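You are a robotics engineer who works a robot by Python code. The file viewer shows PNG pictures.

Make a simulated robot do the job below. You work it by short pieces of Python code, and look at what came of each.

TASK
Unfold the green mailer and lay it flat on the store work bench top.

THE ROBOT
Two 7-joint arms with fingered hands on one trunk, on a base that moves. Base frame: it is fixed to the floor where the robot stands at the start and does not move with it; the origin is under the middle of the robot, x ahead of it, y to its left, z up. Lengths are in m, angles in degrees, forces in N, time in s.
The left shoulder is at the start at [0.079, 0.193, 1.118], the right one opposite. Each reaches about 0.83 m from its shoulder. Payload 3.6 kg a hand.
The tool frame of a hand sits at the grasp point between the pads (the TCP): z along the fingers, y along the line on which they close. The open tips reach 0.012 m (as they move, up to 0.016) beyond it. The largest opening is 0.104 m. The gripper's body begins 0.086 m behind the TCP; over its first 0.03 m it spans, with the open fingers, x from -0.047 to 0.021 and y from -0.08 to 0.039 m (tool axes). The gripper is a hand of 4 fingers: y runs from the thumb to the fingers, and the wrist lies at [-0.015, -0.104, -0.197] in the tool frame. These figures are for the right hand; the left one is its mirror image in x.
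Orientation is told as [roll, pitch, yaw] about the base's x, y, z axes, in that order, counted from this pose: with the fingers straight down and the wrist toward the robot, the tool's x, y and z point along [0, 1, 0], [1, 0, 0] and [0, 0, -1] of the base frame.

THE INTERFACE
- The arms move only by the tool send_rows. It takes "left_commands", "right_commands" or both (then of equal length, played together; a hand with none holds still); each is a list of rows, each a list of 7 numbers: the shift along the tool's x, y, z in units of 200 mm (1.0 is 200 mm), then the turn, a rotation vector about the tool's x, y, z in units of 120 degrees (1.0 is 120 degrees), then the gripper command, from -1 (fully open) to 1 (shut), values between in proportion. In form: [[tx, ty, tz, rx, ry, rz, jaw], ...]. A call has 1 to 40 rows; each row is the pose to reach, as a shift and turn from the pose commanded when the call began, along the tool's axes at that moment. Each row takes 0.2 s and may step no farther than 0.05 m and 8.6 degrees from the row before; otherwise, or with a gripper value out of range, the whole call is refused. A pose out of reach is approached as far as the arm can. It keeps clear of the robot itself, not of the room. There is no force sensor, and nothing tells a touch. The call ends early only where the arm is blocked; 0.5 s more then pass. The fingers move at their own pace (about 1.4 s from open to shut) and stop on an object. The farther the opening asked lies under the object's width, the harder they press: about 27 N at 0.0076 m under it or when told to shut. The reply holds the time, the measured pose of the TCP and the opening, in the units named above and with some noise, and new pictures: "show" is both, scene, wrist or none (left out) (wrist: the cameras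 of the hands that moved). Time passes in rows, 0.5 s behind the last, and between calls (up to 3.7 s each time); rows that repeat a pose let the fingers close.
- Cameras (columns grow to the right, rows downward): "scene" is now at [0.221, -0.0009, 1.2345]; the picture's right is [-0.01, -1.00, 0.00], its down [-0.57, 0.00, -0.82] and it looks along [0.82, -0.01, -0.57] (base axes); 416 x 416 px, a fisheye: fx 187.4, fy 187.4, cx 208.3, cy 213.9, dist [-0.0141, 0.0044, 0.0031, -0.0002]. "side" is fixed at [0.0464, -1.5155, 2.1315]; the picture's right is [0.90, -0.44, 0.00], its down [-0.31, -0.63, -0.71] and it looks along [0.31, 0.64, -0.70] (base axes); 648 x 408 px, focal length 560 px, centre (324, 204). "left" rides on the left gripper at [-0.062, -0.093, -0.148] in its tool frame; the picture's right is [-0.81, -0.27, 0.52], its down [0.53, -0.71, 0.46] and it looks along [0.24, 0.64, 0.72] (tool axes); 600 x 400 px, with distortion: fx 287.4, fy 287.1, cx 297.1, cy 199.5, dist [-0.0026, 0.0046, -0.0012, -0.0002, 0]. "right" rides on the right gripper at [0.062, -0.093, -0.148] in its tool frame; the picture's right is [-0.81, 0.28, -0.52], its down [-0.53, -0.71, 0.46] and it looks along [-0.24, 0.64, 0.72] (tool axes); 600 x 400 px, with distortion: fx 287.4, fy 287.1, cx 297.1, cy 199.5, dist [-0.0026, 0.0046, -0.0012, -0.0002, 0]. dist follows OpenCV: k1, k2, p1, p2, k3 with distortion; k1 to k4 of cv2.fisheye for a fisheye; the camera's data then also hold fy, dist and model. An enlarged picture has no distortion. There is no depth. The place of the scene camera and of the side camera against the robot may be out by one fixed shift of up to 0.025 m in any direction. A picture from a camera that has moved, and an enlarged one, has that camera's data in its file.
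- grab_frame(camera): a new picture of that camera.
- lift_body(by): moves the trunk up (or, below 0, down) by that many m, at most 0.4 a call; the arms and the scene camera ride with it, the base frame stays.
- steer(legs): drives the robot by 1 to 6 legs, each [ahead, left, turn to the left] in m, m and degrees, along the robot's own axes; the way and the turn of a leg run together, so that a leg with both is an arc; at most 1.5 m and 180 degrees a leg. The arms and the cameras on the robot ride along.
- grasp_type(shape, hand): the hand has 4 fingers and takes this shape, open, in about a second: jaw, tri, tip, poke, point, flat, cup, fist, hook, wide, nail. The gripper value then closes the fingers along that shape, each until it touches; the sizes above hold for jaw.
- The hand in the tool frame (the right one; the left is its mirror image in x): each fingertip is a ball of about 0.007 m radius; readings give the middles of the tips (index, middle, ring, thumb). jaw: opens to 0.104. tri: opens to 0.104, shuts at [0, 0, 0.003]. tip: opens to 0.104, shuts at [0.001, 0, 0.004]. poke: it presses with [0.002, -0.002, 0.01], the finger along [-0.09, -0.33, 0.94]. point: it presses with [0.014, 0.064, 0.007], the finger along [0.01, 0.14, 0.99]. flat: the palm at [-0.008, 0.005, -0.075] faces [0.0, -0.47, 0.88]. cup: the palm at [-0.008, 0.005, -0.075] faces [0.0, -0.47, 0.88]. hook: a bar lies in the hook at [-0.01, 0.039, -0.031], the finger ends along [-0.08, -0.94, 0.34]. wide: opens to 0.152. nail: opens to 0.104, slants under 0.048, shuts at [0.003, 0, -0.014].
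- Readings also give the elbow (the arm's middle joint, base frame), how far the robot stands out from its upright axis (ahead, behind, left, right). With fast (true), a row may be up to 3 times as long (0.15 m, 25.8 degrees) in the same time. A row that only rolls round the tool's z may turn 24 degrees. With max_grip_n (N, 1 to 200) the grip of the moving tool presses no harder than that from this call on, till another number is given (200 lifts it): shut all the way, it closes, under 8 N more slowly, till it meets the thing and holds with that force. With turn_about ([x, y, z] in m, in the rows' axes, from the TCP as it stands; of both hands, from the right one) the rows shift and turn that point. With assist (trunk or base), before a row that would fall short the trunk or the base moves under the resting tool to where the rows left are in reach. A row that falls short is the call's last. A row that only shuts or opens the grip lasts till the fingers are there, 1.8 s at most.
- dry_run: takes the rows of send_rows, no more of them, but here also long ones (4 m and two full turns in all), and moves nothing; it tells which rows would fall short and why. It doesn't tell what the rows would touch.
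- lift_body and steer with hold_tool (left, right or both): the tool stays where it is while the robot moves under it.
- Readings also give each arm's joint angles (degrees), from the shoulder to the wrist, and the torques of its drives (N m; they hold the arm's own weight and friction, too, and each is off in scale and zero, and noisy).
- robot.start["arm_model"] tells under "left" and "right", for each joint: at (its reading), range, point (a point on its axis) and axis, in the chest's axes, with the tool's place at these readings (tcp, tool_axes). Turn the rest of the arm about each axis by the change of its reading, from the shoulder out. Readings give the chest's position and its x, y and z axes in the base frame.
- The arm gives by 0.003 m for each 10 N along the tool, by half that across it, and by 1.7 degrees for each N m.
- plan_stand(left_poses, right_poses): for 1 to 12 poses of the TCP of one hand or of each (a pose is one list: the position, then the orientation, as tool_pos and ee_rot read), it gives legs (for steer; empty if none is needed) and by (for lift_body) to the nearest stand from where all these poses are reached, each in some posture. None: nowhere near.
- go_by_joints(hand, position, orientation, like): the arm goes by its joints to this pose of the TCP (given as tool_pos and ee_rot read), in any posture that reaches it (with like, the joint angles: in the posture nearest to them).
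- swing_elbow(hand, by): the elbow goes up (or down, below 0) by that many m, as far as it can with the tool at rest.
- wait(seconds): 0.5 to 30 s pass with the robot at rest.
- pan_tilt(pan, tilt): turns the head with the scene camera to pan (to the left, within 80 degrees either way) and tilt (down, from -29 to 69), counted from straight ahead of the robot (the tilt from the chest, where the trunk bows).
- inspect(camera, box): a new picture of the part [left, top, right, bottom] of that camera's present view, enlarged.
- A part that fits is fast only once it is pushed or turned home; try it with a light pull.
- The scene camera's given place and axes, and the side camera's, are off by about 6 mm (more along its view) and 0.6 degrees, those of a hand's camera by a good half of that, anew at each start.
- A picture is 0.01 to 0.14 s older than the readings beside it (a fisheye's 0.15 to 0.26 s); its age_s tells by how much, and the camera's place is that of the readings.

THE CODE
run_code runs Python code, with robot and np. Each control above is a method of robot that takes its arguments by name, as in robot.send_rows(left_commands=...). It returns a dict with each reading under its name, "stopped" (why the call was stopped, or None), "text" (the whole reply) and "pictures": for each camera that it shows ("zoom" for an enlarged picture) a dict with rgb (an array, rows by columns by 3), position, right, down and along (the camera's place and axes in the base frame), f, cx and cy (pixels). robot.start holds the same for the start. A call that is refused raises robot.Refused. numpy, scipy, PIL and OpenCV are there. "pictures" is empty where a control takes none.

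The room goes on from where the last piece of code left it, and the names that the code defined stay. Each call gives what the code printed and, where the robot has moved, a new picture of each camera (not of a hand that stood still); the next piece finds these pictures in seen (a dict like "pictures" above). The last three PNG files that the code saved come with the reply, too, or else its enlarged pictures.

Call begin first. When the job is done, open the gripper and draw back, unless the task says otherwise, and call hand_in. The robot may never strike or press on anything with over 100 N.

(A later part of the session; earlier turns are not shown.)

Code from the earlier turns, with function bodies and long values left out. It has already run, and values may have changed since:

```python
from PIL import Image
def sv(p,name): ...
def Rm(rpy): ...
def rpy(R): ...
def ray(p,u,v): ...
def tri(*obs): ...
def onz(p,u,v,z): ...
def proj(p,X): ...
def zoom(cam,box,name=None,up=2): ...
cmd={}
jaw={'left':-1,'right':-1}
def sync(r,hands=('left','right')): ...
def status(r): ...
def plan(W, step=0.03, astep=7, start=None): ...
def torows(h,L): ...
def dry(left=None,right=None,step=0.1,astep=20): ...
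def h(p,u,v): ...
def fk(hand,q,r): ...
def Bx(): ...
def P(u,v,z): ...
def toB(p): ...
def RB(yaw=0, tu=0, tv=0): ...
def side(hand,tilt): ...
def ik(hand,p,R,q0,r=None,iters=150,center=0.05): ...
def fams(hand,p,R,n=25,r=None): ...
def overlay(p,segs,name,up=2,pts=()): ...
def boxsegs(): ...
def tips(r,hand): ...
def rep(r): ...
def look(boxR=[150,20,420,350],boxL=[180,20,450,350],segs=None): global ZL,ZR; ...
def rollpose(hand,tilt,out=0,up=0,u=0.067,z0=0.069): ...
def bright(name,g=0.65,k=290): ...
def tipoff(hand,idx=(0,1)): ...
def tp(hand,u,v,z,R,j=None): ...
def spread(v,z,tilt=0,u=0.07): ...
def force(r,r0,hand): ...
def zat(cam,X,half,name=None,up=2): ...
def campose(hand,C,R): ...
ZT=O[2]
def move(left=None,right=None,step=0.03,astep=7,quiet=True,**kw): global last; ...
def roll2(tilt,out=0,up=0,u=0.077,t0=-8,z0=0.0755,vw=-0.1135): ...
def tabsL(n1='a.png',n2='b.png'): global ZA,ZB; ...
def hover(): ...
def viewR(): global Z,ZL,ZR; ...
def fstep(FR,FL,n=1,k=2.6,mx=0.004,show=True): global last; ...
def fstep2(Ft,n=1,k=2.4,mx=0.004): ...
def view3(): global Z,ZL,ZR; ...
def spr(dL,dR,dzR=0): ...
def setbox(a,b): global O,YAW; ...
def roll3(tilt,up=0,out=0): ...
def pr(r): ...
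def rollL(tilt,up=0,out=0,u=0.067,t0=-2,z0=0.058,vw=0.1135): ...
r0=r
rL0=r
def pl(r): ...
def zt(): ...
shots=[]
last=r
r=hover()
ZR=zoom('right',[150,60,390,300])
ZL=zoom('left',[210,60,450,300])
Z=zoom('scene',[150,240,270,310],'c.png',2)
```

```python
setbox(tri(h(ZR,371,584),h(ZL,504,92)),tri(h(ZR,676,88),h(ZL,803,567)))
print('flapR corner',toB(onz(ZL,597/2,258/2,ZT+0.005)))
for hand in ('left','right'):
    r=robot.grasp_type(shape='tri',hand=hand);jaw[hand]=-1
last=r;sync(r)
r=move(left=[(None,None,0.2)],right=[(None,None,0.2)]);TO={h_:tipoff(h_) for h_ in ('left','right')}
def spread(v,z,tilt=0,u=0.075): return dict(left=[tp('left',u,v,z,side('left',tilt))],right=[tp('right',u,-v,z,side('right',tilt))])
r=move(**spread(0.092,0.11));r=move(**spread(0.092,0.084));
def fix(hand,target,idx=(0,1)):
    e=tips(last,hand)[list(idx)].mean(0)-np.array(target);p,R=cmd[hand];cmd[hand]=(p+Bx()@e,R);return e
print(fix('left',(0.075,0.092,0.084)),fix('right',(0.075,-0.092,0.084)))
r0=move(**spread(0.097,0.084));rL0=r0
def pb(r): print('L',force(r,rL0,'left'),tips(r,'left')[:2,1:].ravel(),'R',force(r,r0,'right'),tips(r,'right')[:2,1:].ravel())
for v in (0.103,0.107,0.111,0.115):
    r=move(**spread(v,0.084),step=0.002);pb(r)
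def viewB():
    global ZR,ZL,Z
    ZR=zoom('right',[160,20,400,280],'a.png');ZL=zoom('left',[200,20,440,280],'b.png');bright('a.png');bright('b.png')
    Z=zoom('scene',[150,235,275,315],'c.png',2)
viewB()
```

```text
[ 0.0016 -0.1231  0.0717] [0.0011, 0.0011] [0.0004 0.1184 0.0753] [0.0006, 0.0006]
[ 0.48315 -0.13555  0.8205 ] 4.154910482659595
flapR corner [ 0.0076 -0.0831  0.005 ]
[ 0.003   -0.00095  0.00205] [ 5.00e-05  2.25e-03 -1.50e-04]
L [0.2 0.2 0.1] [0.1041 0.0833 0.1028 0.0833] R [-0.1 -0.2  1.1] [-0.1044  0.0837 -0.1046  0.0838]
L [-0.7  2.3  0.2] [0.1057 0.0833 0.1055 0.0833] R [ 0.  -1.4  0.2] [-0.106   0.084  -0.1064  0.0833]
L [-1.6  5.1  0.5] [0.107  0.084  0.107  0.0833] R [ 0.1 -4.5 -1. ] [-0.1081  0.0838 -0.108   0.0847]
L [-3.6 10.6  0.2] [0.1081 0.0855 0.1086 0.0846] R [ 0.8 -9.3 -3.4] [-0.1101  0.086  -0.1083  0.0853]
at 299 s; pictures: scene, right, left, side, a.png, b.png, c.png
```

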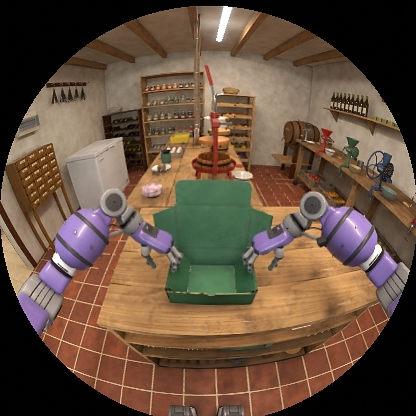

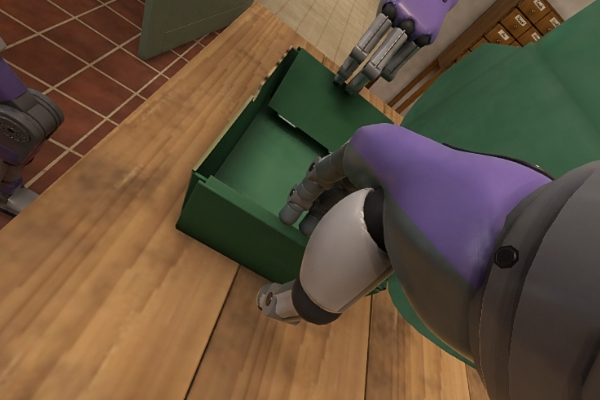

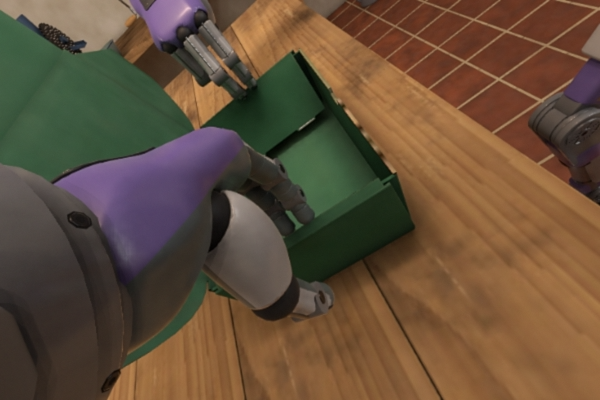

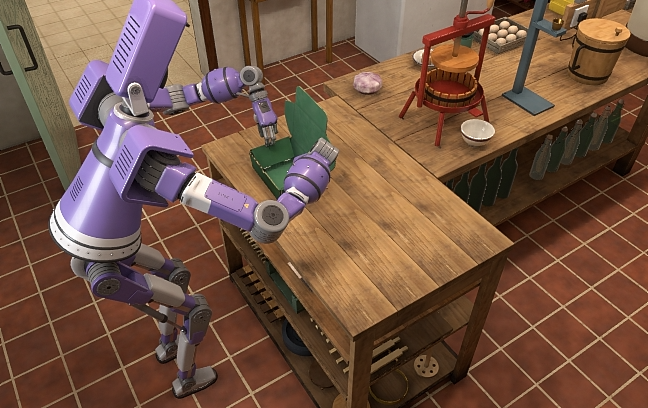

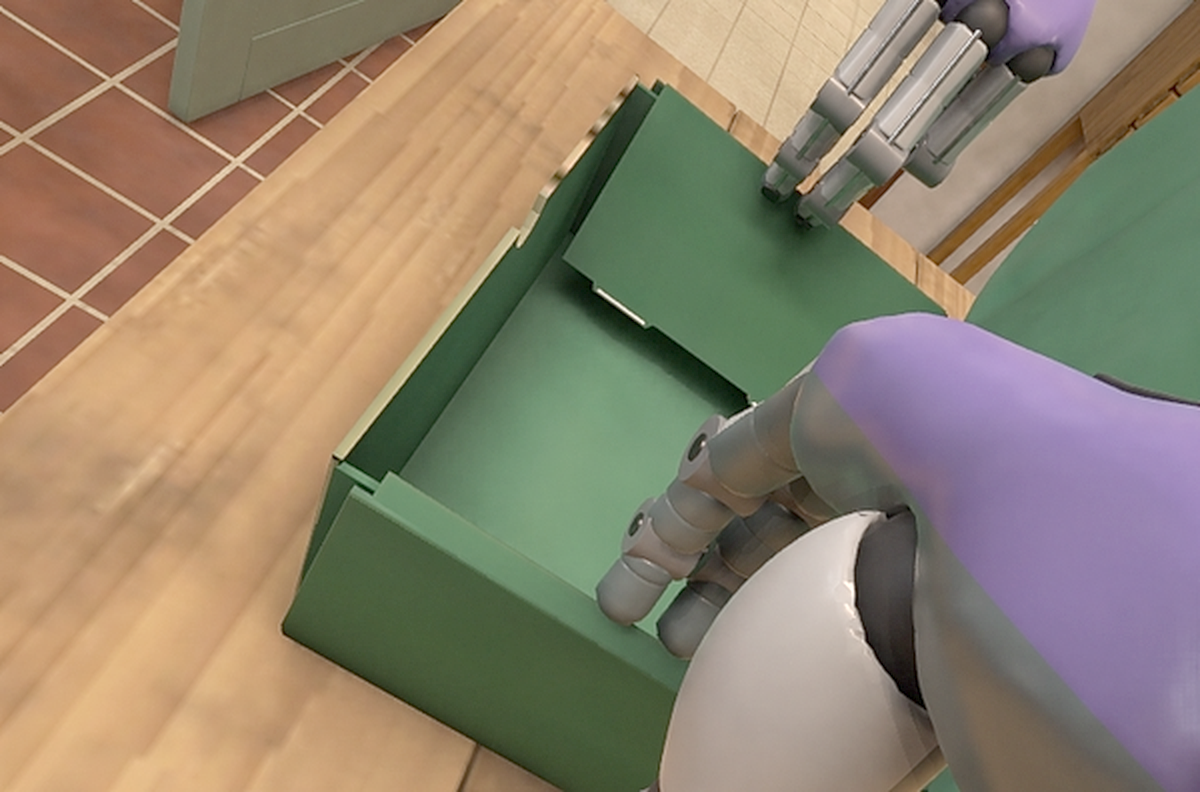

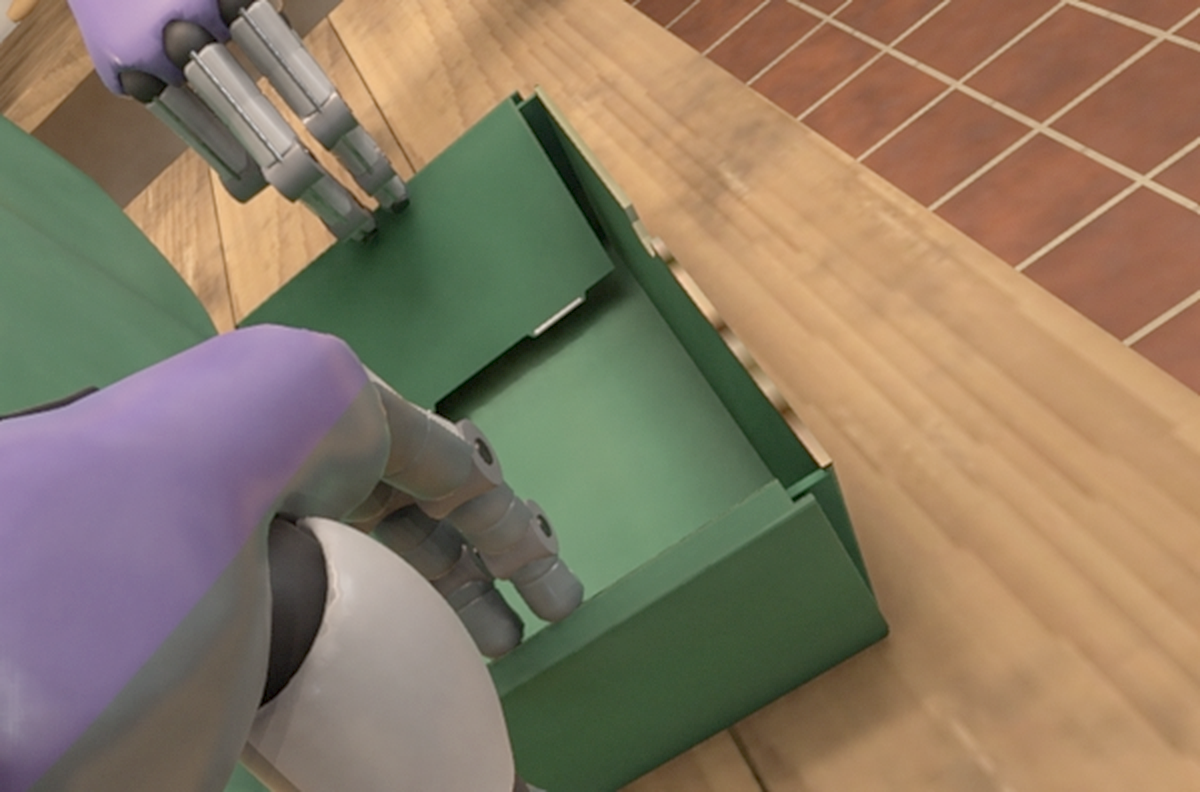

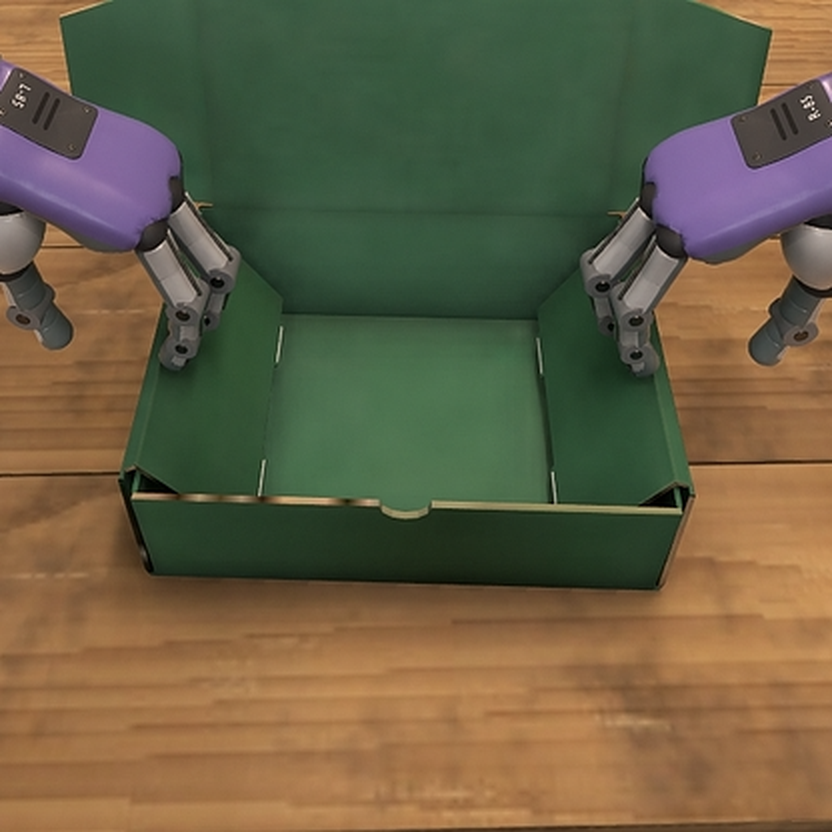

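```python
for v,z in ((0.119,0.084),(0.123,0.084),(0.127,0.084)):
    r=move(**spread(v,z),step=0.002);pb(r)
viewB()
```

```text
L [-4.2 15.  -2.6] [0.1134 0.0867 0.1093 0.0863] R [ -0.9 -13.7  -4.2] [-0.1127  0.0872 -0.1116  0.0873]
L [ -4.5   8.5 -10.7] [0.1182 0.0905 0.1268 0.0942] R [  0.8  -3.5 -12. ] [-0.1241  0.0904 -0.1294  0.0928]
L [ -1.2   1.  -13.7] [0.1311 0.0906 0.1262 0.0898] R [ 0.7  2.5 -9.7] [-0.1303  0.0896 -0.1276  0.0886]
at 302 s; pictures: scene, right, left, side, a.png, b.png, c.png
```

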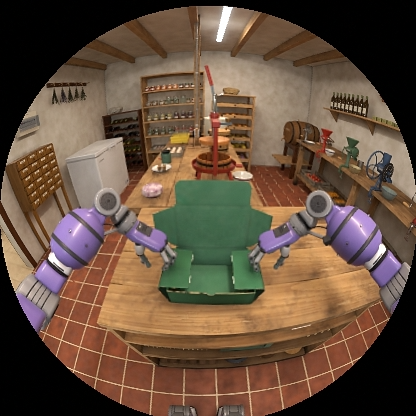

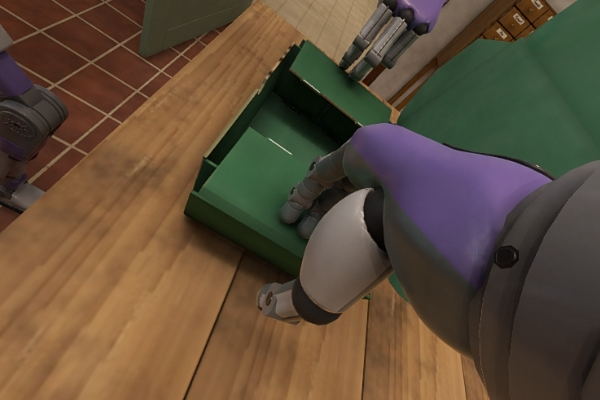

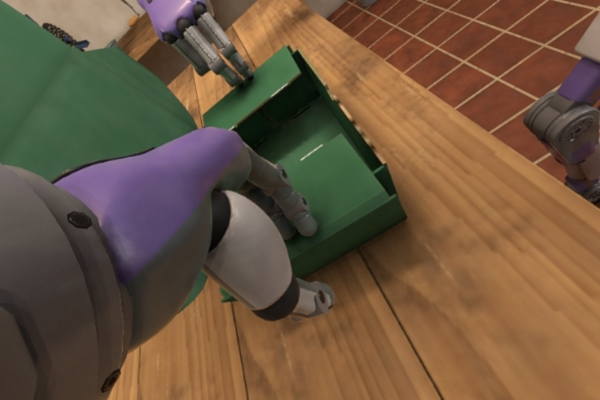

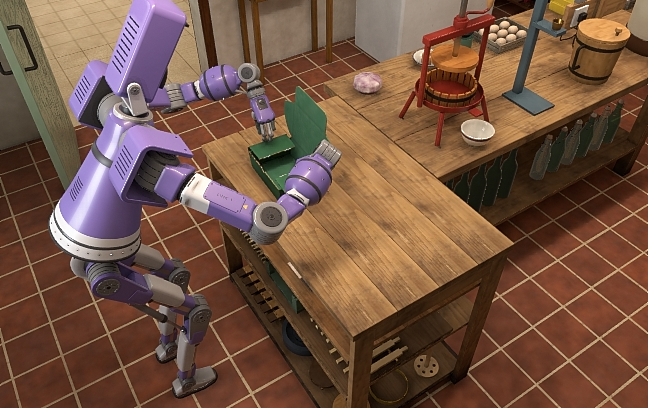

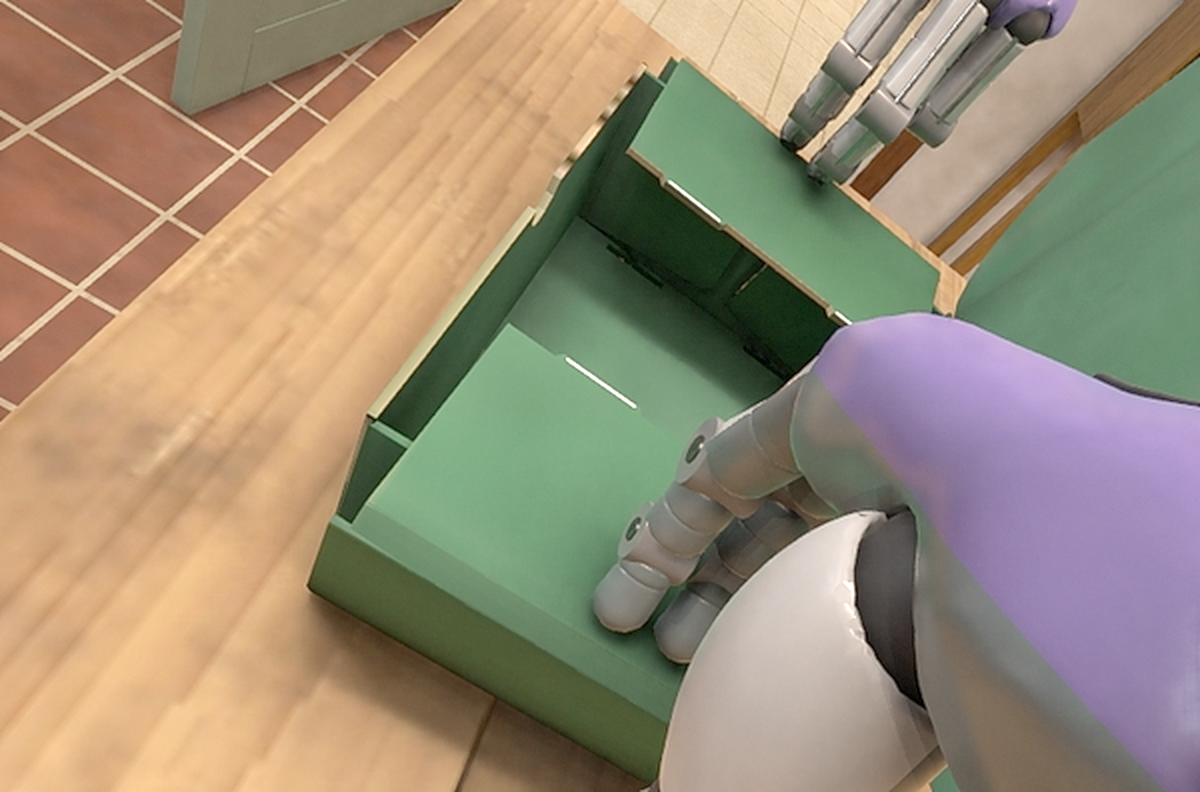

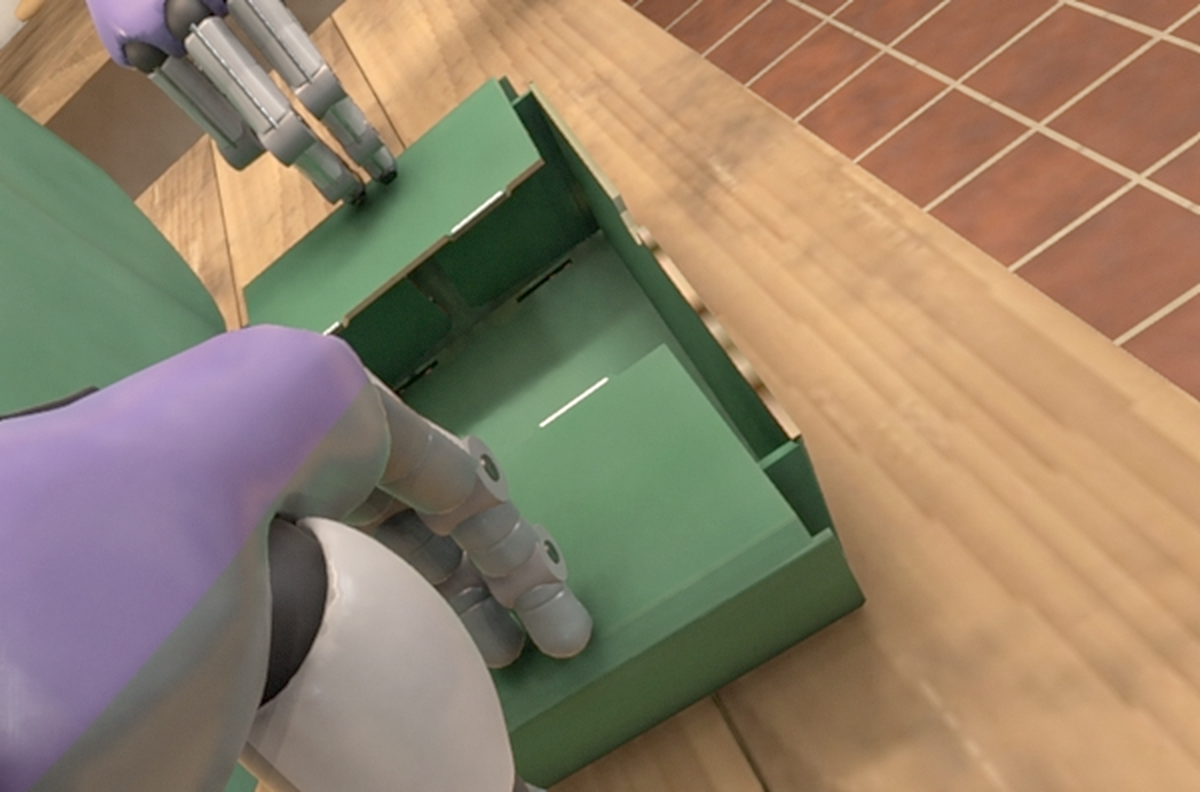

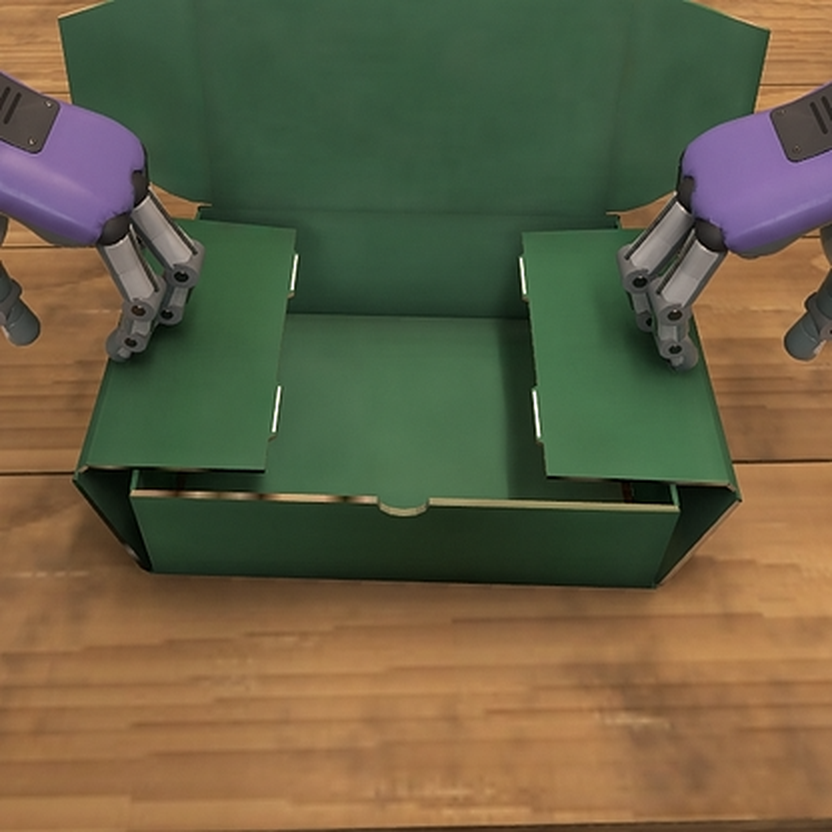

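```python
r=move(**spread(0.133,0.084),step=0.002);pb(r)
r=move(**spread(0.133,0.13),step=0.01);sync(r)
r=move(left=[(P(0.05,0.17,0.16),side('left',10))],right=[(P(0.05,-0.17,0.16),side('right',10))]);sync(r)
viewB()
```

```text
L [ -0.9   2.  -12.7] [0.1276 0.0885 0.1279 0.0894] R [-0.  -2.5 -9.9] [-0.1265  0.0885 -0.129   0.0896]
at 306 s; pictures: scene, right, left, side, a.png, b.png, c.png
```

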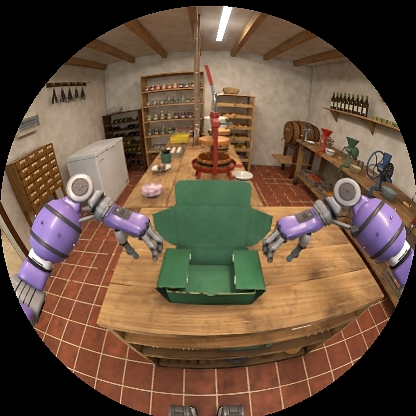

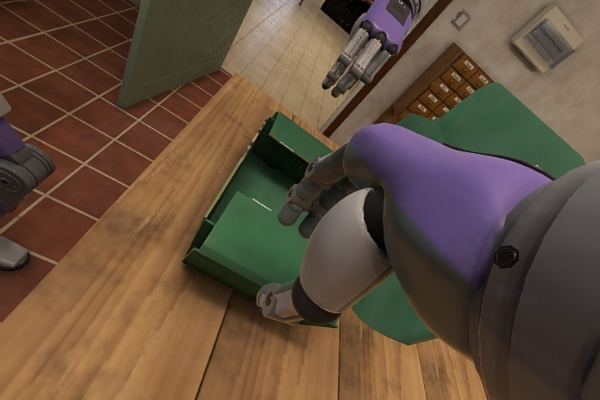

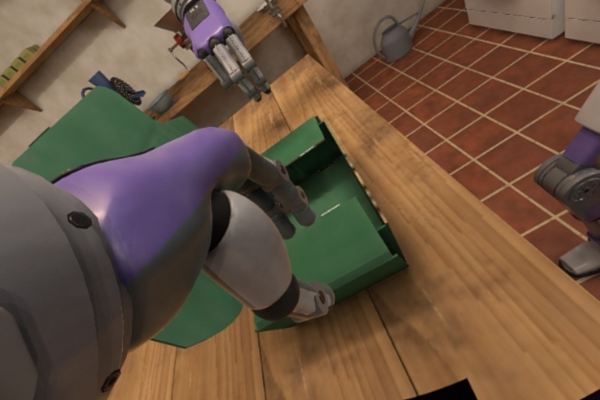

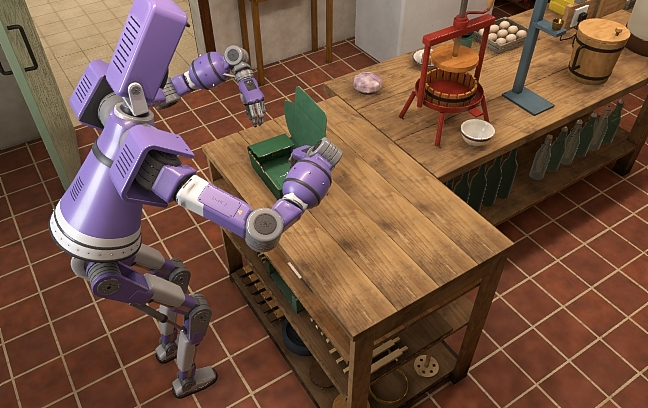

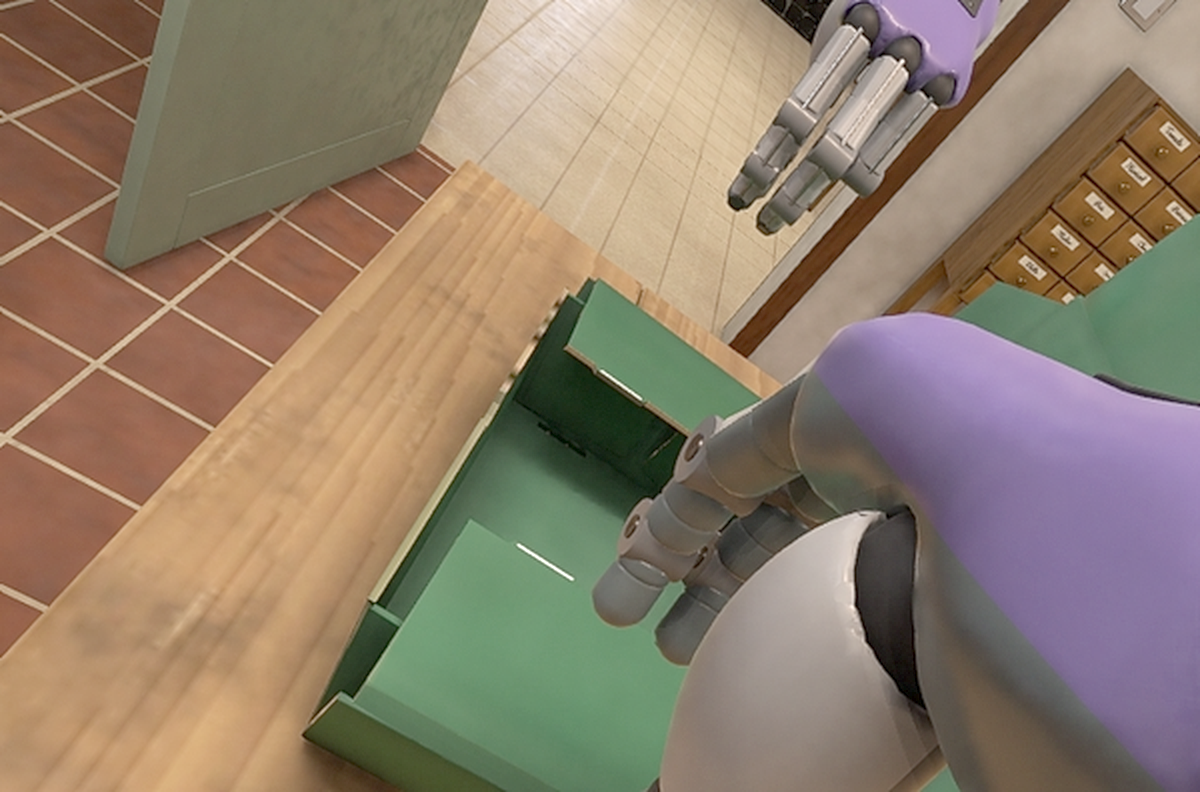

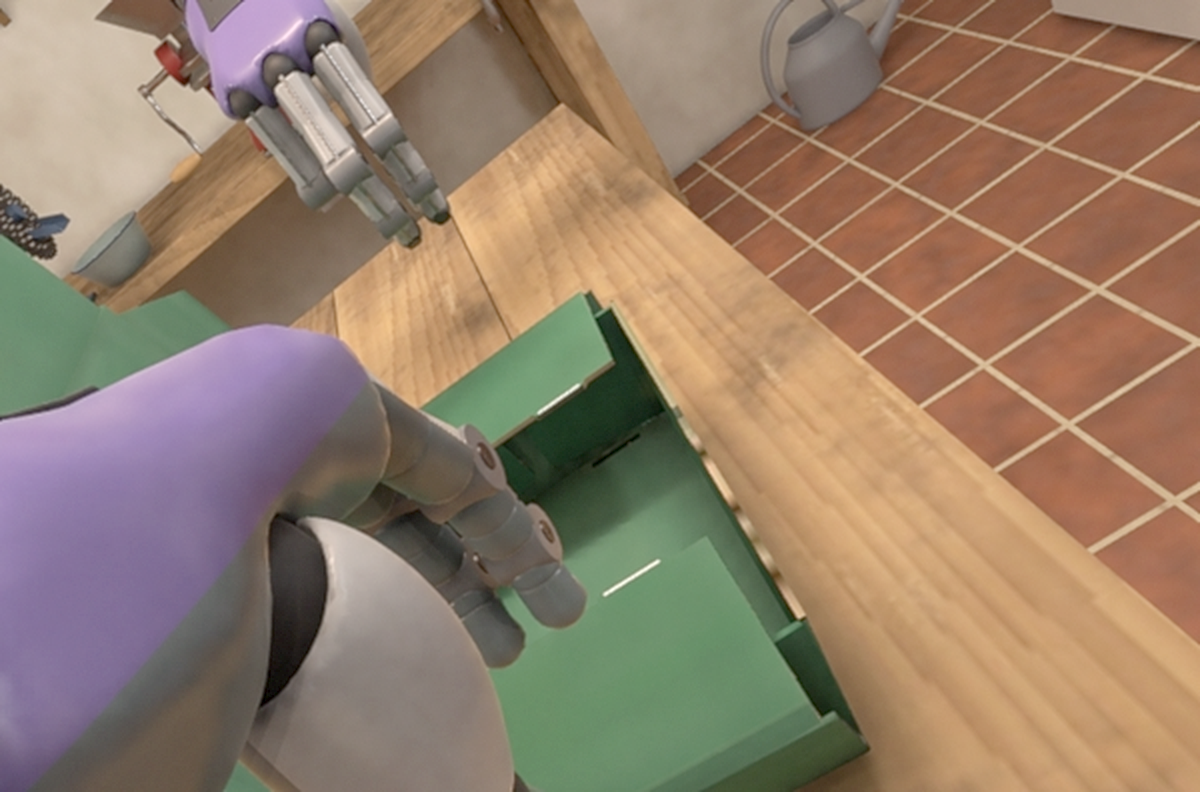

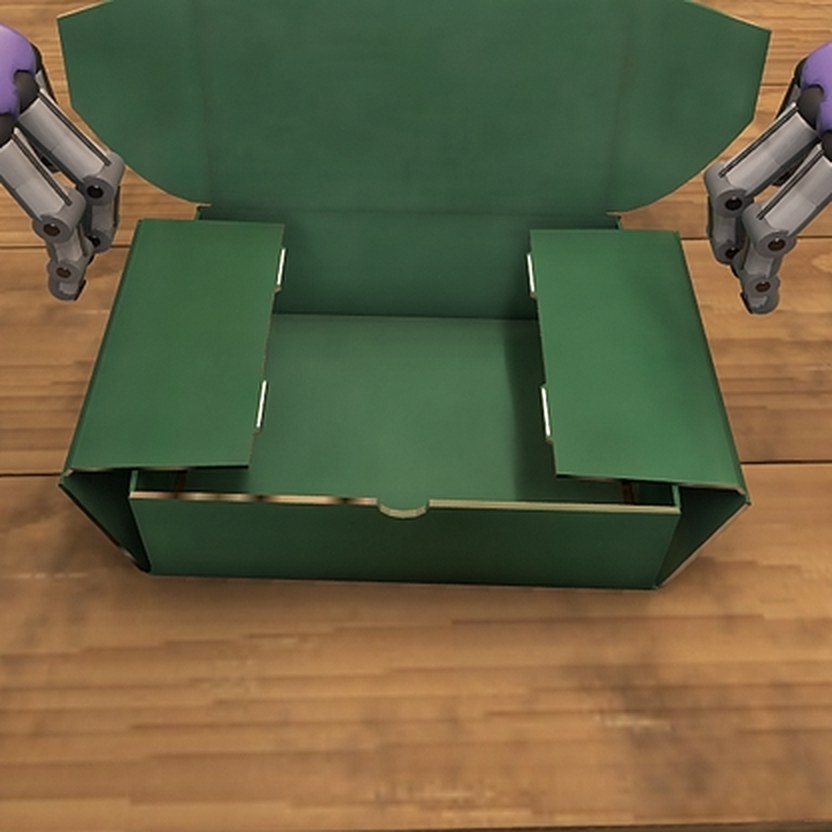

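```python
print('L flap corner',toB(tri(h(ZR,565,348),h(ZL,708,538))[0]),'R',toB(tri(h(ZR,470,520),h(ZL,613,363))[0]))
print('L wall top',toB(tri(h(ZR,587,279),h(ZL,833,712))[0]),'R',toB(tri(h(ZR,338,695),h(ZL,590,291))[0]))
print('bottom',toB(onz(ZR,304/2,736/2,0.816)),toB(onz(ZL,869/2,748/2,0.816)))
for hand in ('left','right'):
    r=robot.grasp_type(shape='hook',hand=hand);jaw[hand]=-1
last=r;sync(r);print(r['left_fingertips'],r['right_fingertips'])
r=move(right=[(P(0.06,-0.10,0.17),side('right',0))],left=[(P(0.06,0.12,0.17),side('left',0))])
Z=zoom('scene',[130,195,290,305],'c.png',2)
```

```text
L flap corner [0.0071 0.067  0.0751] R [ 0.0073 -0.0626  0.0748]
L wall top [1.000e-04 1.461e-01 6.990e-02] R [ 1.000e-04 -1.443e-01  6.920e-02]
bottom [-0.0004 -0.1172 -0.0045] [ 0.0018  0.118  -0.0045]
[[-0.0085, 0.0329, -0.0163], [0.0097, 0.0368, -0.0113], [0.029, 0.0322, -0.0159], [-0.0489, 0.0498, -0.0424]] [[0.0077, 0.034, -0.0144], [-0.0105, 0.0392, -0.0078], [-0.0279, 0.0329, -0.0147], [0.0487, 0.049, -0.0418]]
at 310 s; pictures: scene, right, left, side, c.png
```

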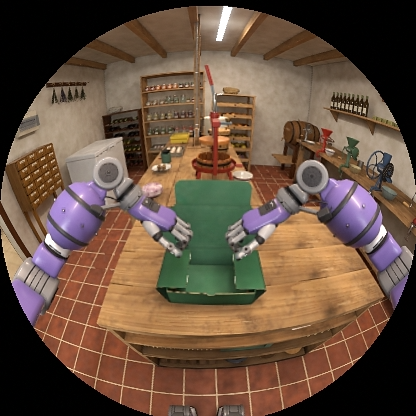

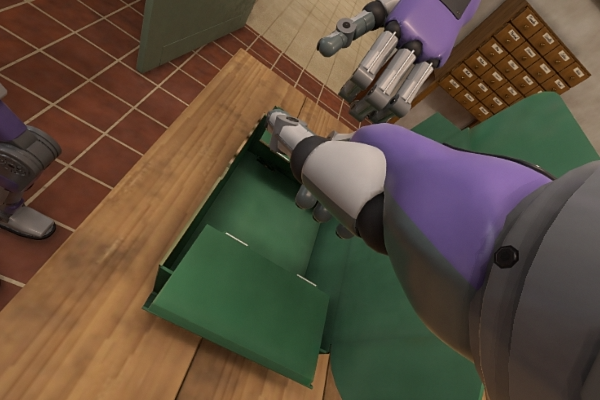

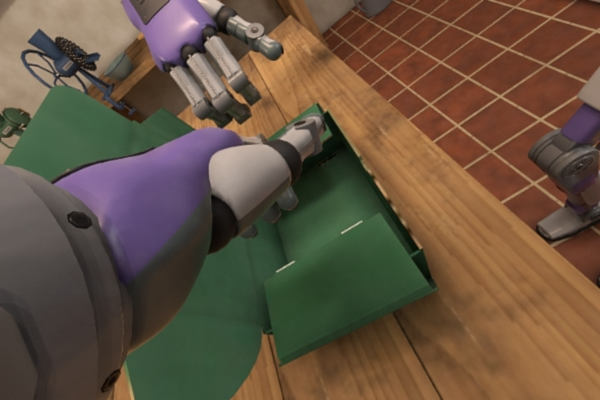

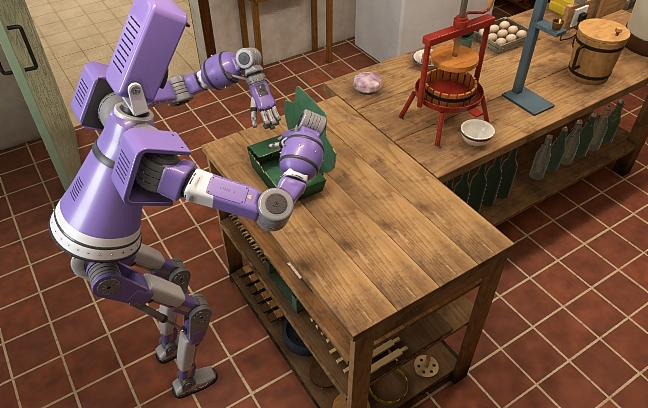

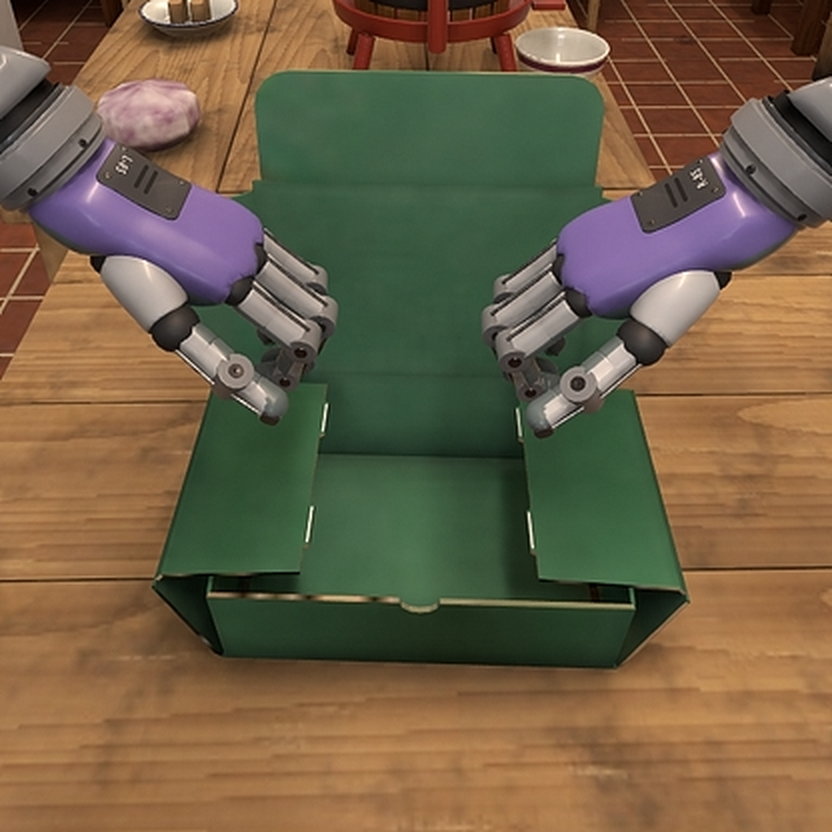

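```python
O=P(0,0.001,0)
TO={h_:tipoff(h_,(0,2)) for h_ in ('left','right')};print(TO)
UU=0.095
def hk(hand,v,z,tilt=0): return tp(hand,UU,v if hand=='left' else -v,z,side(hand,tilt))
def both(L): return dict(left=[hk('left',*a) for a in L],right=[hk('right',*a) for a in L])
r=move(right=[hk('right',0.046,0.12)],left=[hk('left',0.075,0.125)])
print(fix('right',(UU,-0.046,0.12),(0,2)),fix('left',(UU,0.075,0.125),(0,2)))
r=move(right=[hk('right',0.046,0.062),hk('right',0.074,0.062)],step=0.012)
r=move(left=[hk('left',0.046,0.115),hk('left',0.046,0.062),hk('left',0.074,0.062)],step=0.012);r0=rL0=r
def ball(al,ph,R=0.069):
    a=np.radians(al);f=np.radians(ph)
    return (0.1185+0.078*np.sin(a)-R*np.cos(f)-0.009*np.sin(f),0.001+0.078*np.cos(a)+R*np.sin(f)-0.009*np.cos(f))
print([np.round(ball(*x),3) for x in ((20,0),(20,15),(22,30),(30,55))])
r=move(**both([ball(20,5),ball(20,15),ball(22,30)]),step=0.006);pb(r)
Z=zoom('scene',[130,215,290,320],'c.png',2)
```

```text
{'left': array([ 0.01025,  0.03255, -0.0161 ]), 'right': array([-0.0102 ,  0.03255, -0.01635])}
[-0.0018 -0.0012  0.0003] [0.00135 0.0001  0.0015 ]
[array([0.076, 0.065]), array([0.076, 0.083]), array([0.083, 0.1  ]), array([0.111, 0.12 ])]
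L [ 0.6 -0.3  0.2] [0.0814 0.1    0.0775 0.095 ] R [-0.2  0.2  0.5] [-0.0793  0.0998 -0.0757  0.0937]
at 318 s; pictures: scene, right, left, side, c.png
```

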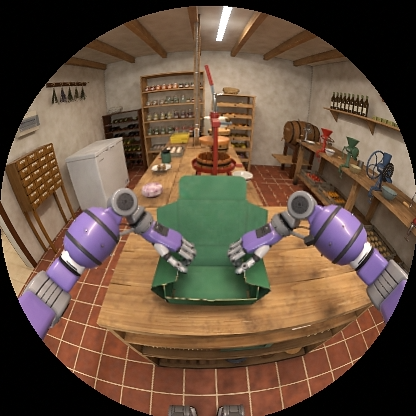

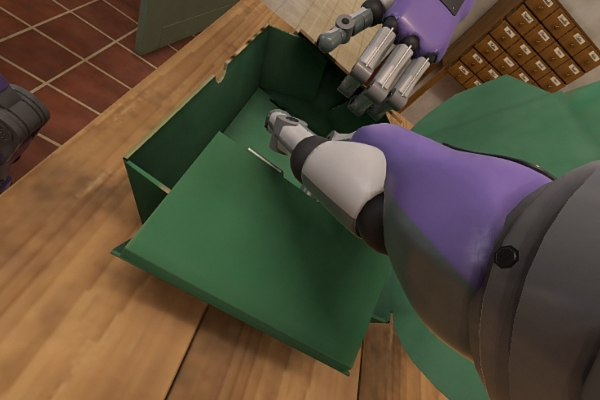

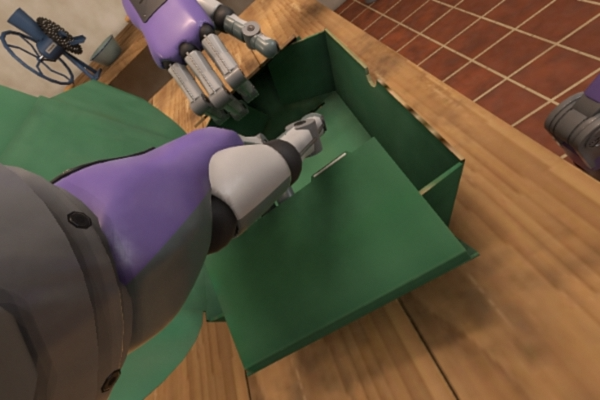

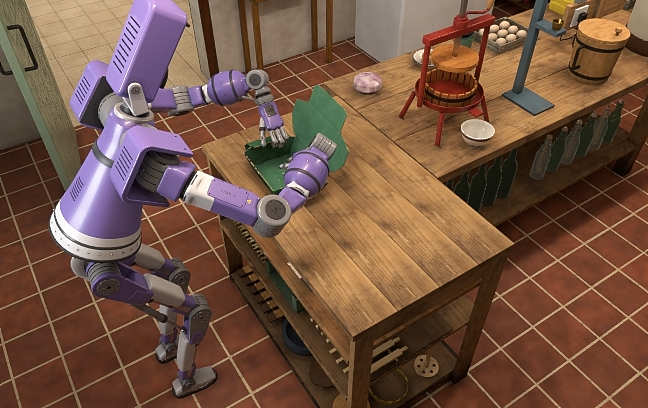

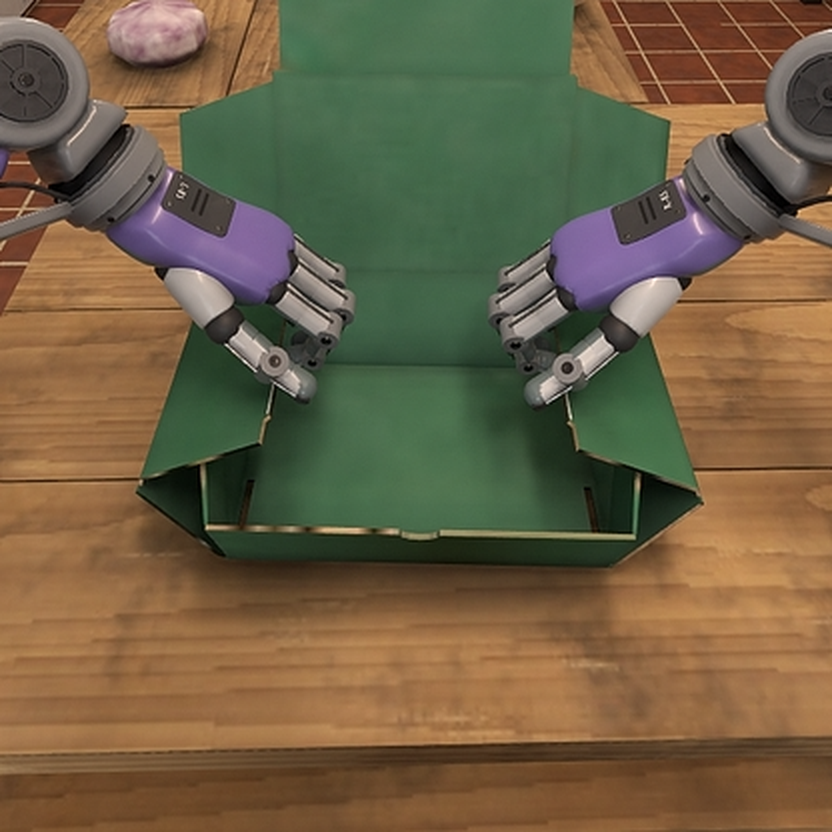

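```python
r=move(**both([ball(32,42),ball(38,57),ball(52,77)+(5,),ball(70,95)+(10,)]),step=0.008);pb(r)
Z=zoom('scene',[110,205,310,330],'c.png',2)
```

```text
L [-0.9  2.   0.3] [0.1862 0.0964 0.1815 0.0923] R [-1.1 -1.2  0.8] [-0.1849  0.0949 -0.1803  0.0895]
at 322 s; pictures: scene, right, left, side, c.png
```

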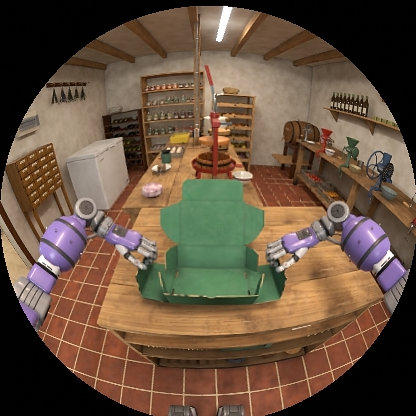

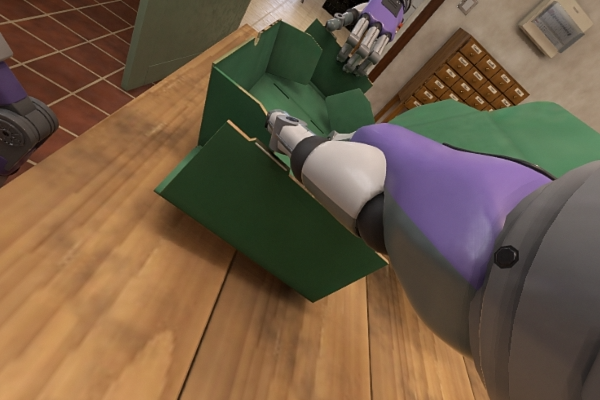

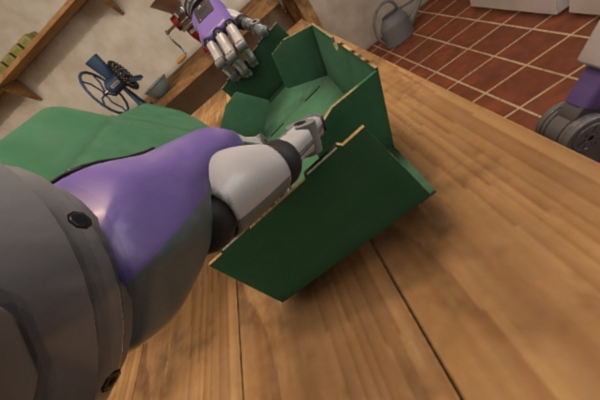

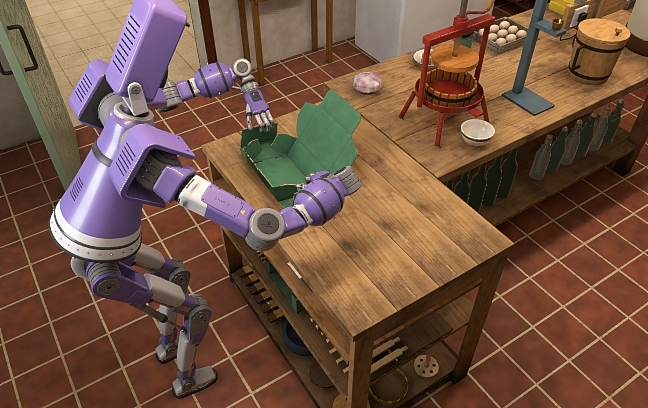

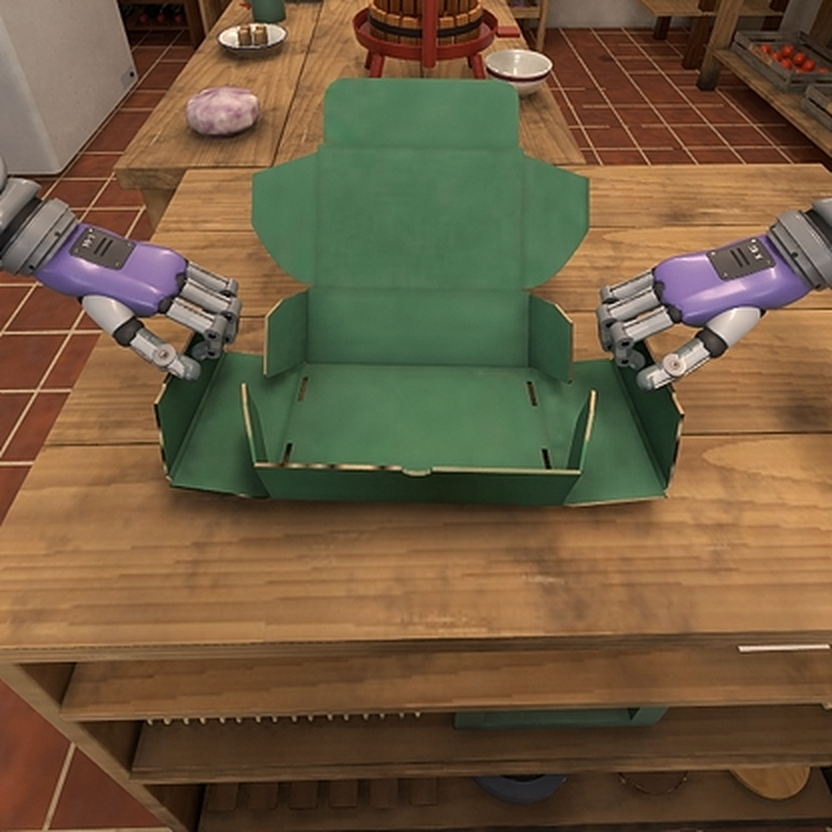

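```python
r=move(**both([ball(85,115)+(12,),ball(90,135)+(14,),ball(90,155)+(15,),(0.262,0.022,15)]),step=0.008);pb(r);r0=rL0=r
for z in (0.016,0.013):
    r=move(**both([(0.264,z,15)]),step=0.003);pb(r)
Z=zoom('scene',[90,195,330,340],'c.png',2)
```

```text
L [-3.3  1.3 -0.2] [0.2605 0.0202 0.255  0.0151] R [-2.8 -2.1 -0.1] [-0.2581  0.0212 -0.253   0.0162]
L [-1.4 -0.4 -0.9] [0.2627 0.0156 0.2583 0.0113] R [0.1 0.3 0.4] [-0.2594  0.0168 -0.2544  0.0118]
L [-2.5 -0.9 -4.8] [0.2623 0.0147 0.2567 0.0104] R [-0.1 -0.  -4.1] [-0.2607  0.0151 -0.2569  0.0107]
at 327 s; pictures: scene, right, left, side, c.png
```

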